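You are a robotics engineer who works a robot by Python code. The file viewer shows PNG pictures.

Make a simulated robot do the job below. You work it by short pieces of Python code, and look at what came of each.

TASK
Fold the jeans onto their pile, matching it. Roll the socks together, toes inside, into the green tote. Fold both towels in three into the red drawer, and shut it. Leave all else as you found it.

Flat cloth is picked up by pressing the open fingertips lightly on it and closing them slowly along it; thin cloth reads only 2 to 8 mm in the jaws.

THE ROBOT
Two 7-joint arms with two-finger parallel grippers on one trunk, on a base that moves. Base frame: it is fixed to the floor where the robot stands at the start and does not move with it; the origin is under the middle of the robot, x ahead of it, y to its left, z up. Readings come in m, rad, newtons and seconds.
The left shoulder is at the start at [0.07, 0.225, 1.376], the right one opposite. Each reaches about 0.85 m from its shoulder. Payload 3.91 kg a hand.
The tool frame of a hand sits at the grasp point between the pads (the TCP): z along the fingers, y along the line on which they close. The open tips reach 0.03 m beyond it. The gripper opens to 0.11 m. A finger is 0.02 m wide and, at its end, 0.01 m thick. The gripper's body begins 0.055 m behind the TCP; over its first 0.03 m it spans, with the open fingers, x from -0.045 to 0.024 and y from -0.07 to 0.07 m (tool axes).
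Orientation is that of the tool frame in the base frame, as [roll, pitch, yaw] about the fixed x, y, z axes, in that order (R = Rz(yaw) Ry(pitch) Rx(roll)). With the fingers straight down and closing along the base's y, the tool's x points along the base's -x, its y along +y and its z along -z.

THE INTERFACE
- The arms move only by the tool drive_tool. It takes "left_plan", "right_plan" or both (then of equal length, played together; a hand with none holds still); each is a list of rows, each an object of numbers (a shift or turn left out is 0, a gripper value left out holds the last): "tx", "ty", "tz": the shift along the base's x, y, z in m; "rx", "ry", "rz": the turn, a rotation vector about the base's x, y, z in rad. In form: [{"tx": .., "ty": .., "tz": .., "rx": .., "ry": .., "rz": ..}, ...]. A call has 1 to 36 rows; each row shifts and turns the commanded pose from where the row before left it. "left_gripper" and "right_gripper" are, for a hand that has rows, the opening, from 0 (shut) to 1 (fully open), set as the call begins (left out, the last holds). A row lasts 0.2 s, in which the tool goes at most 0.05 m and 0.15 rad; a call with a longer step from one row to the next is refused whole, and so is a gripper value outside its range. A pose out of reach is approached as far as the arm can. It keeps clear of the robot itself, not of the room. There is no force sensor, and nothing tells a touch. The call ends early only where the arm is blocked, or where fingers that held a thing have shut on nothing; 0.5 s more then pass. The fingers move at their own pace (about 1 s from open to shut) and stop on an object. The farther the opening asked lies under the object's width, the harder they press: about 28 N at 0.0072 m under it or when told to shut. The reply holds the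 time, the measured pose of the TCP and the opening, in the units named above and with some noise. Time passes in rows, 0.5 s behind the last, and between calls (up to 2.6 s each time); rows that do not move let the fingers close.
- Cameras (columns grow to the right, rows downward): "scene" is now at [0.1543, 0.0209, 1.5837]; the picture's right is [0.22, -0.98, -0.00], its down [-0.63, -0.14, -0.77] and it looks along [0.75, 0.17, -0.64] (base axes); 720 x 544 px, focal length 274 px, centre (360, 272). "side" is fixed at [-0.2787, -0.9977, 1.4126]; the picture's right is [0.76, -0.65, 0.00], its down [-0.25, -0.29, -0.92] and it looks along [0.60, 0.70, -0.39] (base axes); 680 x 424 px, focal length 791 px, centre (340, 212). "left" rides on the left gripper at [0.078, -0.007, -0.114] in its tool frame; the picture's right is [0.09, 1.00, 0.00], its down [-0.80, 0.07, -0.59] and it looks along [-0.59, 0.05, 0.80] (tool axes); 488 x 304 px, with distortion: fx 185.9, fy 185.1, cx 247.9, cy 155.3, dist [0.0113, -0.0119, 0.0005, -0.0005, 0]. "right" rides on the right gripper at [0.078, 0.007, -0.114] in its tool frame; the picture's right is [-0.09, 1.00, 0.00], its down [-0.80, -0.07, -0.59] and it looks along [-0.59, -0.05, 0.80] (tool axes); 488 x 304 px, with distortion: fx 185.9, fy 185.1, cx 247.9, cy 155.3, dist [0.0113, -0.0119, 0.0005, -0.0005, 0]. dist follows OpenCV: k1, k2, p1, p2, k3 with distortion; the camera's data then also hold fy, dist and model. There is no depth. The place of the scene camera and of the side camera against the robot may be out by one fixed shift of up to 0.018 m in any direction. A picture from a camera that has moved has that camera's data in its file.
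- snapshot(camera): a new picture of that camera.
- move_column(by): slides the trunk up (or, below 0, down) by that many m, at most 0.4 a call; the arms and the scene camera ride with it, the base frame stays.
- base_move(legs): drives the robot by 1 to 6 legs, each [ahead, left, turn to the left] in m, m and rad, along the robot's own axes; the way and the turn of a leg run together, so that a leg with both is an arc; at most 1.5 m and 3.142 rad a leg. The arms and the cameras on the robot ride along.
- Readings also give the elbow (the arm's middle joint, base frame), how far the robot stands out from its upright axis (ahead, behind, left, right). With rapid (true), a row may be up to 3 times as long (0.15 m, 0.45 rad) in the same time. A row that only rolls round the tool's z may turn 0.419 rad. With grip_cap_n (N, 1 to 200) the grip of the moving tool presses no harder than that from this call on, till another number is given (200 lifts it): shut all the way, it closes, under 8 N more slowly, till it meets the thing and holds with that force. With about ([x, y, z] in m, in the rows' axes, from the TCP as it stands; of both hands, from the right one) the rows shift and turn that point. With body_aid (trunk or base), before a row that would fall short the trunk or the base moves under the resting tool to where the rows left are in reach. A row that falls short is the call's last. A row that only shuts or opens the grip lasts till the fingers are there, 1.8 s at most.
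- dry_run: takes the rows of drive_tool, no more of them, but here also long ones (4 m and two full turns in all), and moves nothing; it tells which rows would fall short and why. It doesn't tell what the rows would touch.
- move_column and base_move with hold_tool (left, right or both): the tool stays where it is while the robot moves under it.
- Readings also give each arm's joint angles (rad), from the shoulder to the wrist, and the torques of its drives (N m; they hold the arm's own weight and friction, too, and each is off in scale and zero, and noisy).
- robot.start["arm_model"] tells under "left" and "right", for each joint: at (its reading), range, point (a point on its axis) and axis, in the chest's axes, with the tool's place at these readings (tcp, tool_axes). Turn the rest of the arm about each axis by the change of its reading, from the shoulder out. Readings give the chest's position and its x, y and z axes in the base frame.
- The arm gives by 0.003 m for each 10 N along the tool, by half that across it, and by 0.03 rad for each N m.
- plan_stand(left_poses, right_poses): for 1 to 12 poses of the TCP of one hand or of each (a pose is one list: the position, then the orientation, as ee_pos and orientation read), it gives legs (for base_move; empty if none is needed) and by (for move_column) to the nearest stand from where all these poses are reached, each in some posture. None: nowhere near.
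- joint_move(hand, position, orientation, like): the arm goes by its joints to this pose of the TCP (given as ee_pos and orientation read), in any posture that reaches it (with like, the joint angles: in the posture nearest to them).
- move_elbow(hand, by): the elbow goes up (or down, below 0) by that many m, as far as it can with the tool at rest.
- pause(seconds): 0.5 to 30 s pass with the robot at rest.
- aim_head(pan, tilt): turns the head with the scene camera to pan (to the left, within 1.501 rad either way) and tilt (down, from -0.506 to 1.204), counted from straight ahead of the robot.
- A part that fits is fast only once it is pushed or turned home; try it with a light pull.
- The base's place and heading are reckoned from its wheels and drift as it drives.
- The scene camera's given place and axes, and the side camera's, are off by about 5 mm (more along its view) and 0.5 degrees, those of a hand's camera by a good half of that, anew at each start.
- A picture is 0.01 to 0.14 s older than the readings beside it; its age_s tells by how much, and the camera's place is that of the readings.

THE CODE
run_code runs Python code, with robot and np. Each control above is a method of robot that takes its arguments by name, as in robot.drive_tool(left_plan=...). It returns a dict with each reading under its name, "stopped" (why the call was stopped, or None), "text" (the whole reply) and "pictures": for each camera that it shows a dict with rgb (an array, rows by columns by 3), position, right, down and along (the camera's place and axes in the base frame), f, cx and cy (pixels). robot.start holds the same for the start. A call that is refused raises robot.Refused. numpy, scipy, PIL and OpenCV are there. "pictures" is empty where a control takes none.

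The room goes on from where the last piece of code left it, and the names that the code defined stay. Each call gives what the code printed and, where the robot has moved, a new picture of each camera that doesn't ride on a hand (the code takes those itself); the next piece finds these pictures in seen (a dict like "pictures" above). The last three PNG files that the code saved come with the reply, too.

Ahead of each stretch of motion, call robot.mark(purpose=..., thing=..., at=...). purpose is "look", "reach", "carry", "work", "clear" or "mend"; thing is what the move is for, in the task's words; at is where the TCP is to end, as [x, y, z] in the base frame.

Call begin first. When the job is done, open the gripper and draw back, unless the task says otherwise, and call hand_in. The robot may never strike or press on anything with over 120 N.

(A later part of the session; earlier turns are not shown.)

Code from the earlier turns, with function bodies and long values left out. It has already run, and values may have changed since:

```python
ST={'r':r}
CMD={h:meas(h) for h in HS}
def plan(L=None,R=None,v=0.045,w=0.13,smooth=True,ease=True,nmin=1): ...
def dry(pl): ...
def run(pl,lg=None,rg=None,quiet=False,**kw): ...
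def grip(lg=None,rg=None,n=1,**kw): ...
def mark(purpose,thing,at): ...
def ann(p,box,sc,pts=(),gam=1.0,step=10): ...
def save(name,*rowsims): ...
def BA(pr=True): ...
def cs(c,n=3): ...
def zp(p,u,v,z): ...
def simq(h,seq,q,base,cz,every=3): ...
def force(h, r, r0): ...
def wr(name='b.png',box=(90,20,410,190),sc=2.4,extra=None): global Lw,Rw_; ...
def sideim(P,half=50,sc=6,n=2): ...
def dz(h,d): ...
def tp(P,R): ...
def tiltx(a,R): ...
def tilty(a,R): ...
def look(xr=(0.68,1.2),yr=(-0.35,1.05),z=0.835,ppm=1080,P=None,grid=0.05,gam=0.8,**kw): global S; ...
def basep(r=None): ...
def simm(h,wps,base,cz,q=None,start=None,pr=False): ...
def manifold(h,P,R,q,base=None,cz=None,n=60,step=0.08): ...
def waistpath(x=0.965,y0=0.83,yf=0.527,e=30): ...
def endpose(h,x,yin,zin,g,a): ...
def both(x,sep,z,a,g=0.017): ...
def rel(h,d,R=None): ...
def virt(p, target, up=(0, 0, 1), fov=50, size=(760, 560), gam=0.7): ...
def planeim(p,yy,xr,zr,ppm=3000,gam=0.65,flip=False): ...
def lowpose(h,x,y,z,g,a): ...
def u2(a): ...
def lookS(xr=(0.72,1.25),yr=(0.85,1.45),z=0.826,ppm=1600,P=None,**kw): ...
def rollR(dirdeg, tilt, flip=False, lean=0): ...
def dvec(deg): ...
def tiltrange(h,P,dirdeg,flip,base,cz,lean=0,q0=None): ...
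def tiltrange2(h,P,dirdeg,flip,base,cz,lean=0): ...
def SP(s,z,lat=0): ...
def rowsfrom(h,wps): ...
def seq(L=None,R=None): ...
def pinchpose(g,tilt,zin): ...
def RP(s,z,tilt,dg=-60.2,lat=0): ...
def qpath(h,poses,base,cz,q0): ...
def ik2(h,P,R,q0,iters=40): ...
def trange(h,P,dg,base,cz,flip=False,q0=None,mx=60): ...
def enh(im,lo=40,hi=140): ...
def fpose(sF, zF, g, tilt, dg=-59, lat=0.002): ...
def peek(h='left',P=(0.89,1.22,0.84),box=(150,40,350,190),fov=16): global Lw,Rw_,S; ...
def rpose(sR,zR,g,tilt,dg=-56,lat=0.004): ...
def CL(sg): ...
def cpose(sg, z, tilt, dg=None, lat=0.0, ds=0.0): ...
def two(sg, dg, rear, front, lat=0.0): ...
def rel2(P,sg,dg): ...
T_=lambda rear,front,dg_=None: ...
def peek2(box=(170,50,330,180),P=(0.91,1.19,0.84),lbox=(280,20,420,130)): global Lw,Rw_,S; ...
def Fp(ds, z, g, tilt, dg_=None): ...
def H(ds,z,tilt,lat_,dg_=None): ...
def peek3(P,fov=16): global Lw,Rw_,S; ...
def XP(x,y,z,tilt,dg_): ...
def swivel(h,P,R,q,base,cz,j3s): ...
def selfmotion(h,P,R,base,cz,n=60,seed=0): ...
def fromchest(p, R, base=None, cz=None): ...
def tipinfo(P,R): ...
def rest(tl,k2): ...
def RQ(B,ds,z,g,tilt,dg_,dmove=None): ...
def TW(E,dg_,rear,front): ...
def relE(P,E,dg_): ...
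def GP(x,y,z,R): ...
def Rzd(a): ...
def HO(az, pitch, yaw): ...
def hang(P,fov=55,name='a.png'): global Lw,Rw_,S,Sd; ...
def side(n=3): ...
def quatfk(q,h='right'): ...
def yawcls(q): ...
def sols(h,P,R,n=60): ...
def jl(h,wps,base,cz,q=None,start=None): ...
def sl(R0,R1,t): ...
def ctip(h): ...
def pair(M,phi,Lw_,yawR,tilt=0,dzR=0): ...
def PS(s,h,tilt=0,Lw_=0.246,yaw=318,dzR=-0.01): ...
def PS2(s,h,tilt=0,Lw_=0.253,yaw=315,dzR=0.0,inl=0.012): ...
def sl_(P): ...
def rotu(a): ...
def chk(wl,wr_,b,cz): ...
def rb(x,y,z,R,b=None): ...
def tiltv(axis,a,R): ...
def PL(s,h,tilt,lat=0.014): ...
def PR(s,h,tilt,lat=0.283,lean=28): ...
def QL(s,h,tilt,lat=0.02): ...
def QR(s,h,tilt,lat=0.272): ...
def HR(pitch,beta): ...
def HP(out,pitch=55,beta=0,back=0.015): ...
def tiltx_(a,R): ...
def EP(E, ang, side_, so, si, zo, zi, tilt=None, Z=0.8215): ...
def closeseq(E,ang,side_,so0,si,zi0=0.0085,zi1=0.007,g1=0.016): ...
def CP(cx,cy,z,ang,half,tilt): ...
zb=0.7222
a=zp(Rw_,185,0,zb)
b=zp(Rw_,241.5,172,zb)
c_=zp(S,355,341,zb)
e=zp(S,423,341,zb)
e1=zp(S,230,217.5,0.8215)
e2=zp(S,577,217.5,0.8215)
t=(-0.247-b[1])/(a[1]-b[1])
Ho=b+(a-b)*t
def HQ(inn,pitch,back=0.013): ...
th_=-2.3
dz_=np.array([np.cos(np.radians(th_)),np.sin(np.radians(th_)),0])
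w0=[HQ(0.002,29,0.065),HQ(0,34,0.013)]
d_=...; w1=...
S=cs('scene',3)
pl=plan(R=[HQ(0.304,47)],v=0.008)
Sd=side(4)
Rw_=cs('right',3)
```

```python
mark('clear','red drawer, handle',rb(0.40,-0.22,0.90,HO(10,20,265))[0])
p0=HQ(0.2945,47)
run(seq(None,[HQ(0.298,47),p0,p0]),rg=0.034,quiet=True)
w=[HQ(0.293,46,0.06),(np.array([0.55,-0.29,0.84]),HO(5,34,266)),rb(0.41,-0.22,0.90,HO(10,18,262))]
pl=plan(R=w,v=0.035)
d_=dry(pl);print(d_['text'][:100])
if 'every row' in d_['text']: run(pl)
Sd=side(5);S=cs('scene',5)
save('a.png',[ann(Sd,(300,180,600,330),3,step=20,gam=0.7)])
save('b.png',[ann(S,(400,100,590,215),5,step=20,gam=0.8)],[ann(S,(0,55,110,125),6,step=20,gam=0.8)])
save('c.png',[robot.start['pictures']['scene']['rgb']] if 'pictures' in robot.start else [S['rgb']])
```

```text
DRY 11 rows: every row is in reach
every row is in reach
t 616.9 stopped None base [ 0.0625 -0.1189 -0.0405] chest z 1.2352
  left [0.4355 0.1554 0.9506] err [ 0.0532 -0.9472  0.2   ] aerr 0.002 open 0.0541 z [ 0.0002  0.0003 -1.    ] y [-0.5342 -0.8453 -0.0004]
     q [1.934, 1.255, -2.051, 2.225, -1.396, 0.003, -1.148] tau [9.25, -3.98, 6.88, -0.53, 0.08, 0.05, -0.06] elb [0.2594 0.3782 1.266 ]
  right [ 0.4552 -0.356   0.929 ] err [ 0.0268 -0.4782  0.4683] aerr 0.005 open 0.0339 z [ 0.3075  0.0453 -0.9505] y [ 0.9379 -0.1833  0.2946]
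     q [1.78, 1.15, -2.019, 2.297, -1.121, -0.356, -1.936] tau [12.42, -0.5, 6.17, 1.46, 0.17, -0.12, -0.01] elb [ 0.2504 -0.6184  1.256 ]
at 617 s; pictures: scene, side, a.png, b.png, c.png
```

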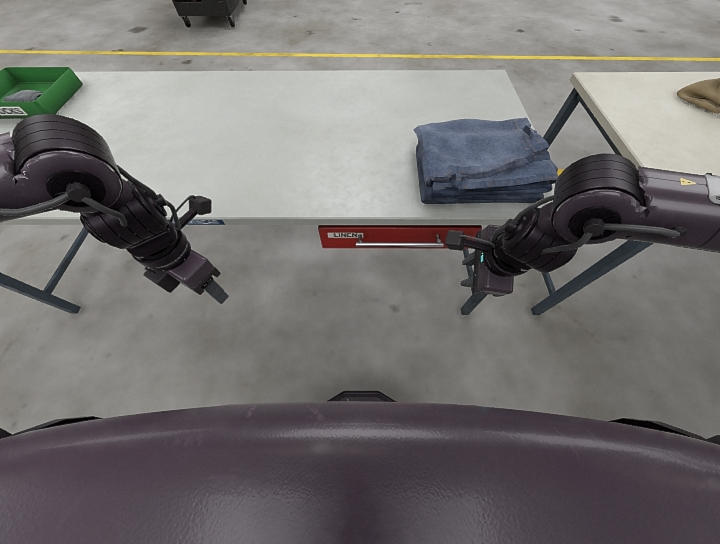

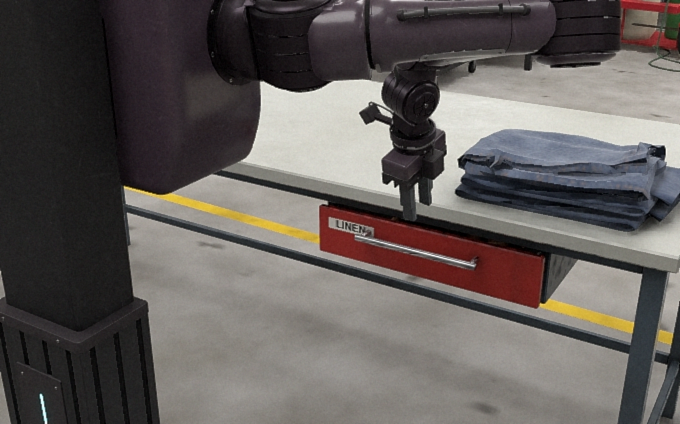

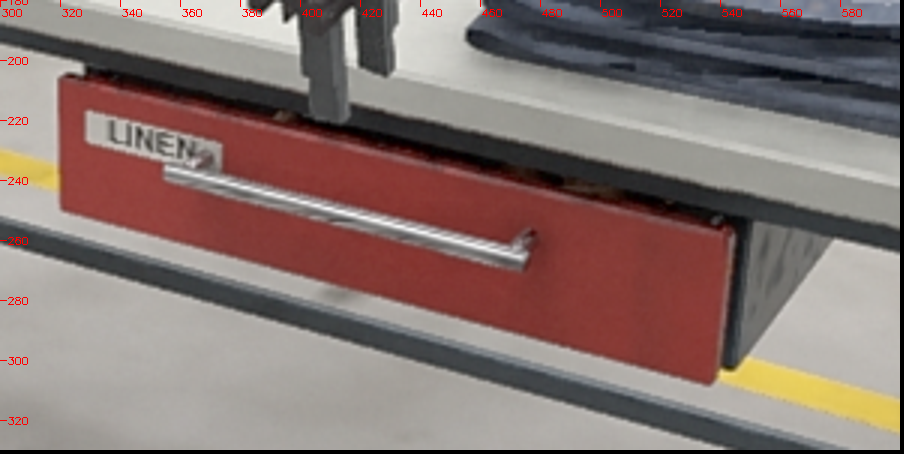

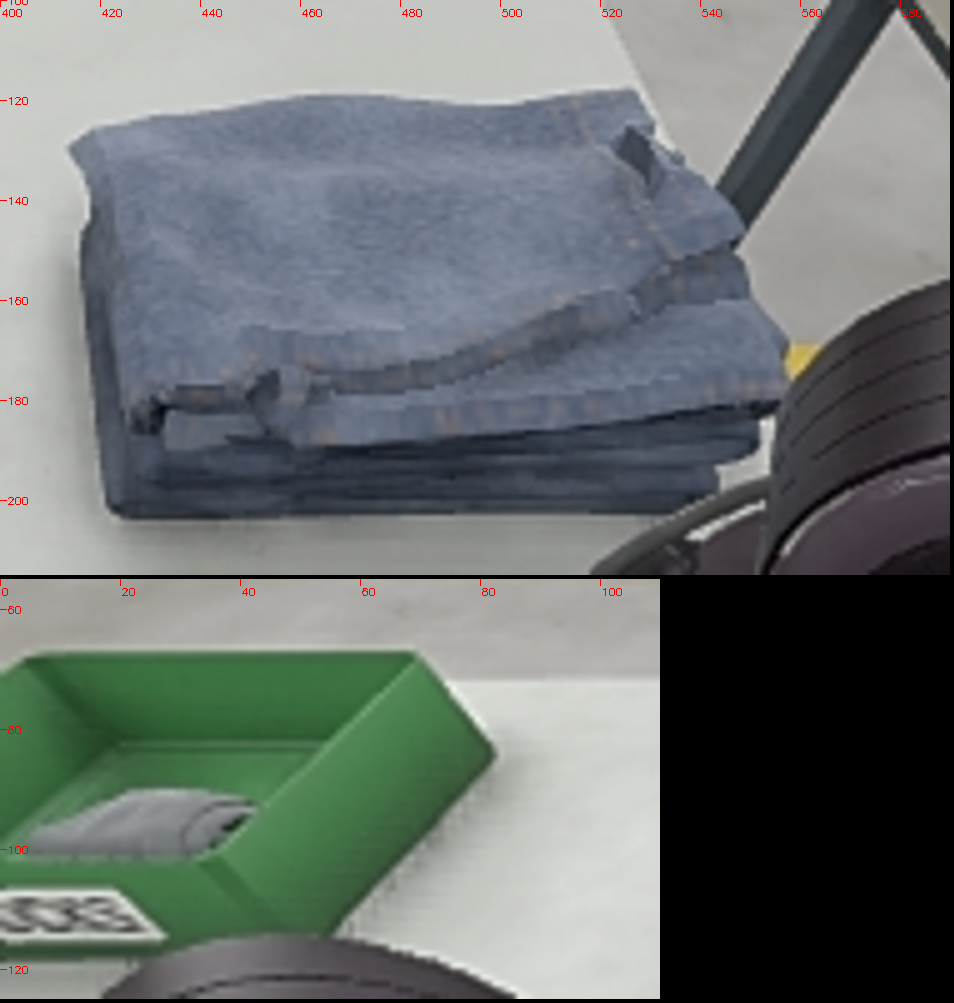

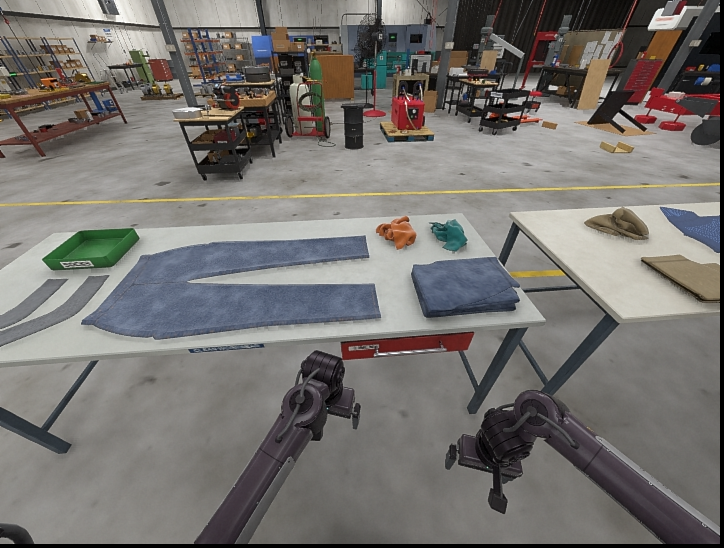

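```python
mark('clear','hands: open, job finished',CMD['right'][0])
grip(lg=0.11,rg=0.11)
```

```text
t 618.6 stopped None base [ 0.0626 -0.1188 -0.0405] chest z 1.2352
  left [0.4349 0.1551 0.9504] err [-0.5605 -1.2984  0.    ] aerr 0.004 open 0.11 z [-0.0025 -0.0003 -1.    ] y [-0.5334 -0.8459  0.0016]
     q [1.932, 1.255, -2.049, 2.227, -1.396, 0.005, -1.147] tau [8.99, -3.8, 6.88, -0.29, 0.18, -0.01, -0.05] elb [0.2594 0.3782 1.266 ]
  right [ 0.4555 -0.3563  0.9282] err [ 0.2638 -0.75   -0.3317] aerr 0.005 open 0.1098 z [ 0.3035  0.0451 -0.9517] y [ 0.9391 -0.1829  0.2909]
     q [1.778, 1.148, -2.019, 2.293, -1.121, -0.354, -1.936] tau [12.13, 0.17, 5.98, 1.48, 0.26, -0.17, -0.09] elb [ 0.2514 -0.6187  1.256 ]
at 619 s; pictures: scene, side
```

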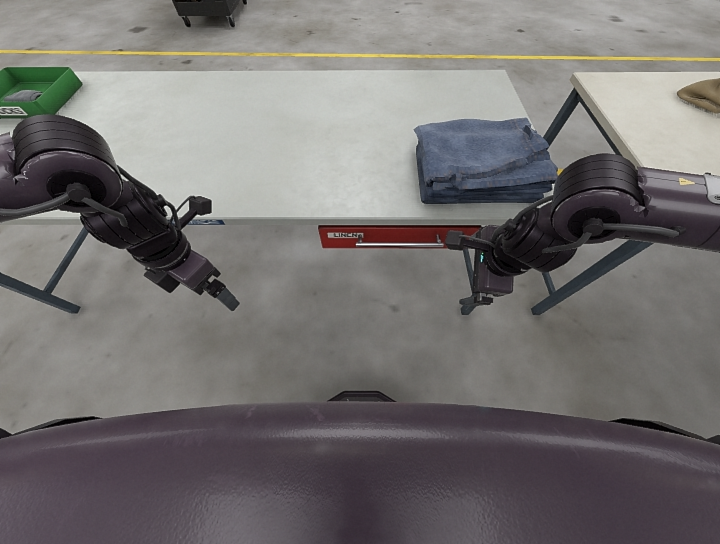

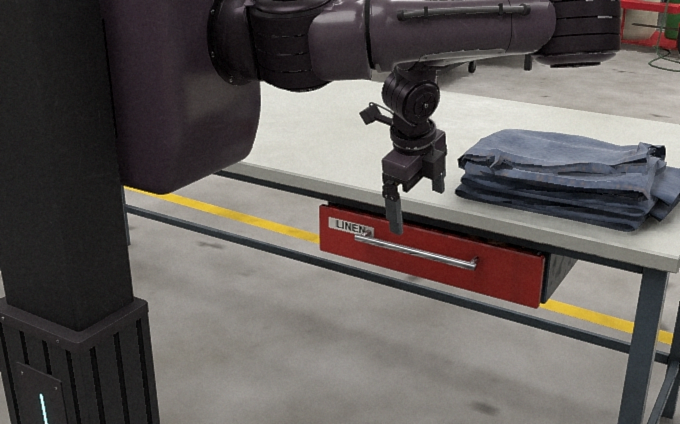

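Request:
hand_in()

```text
Handed in.
```

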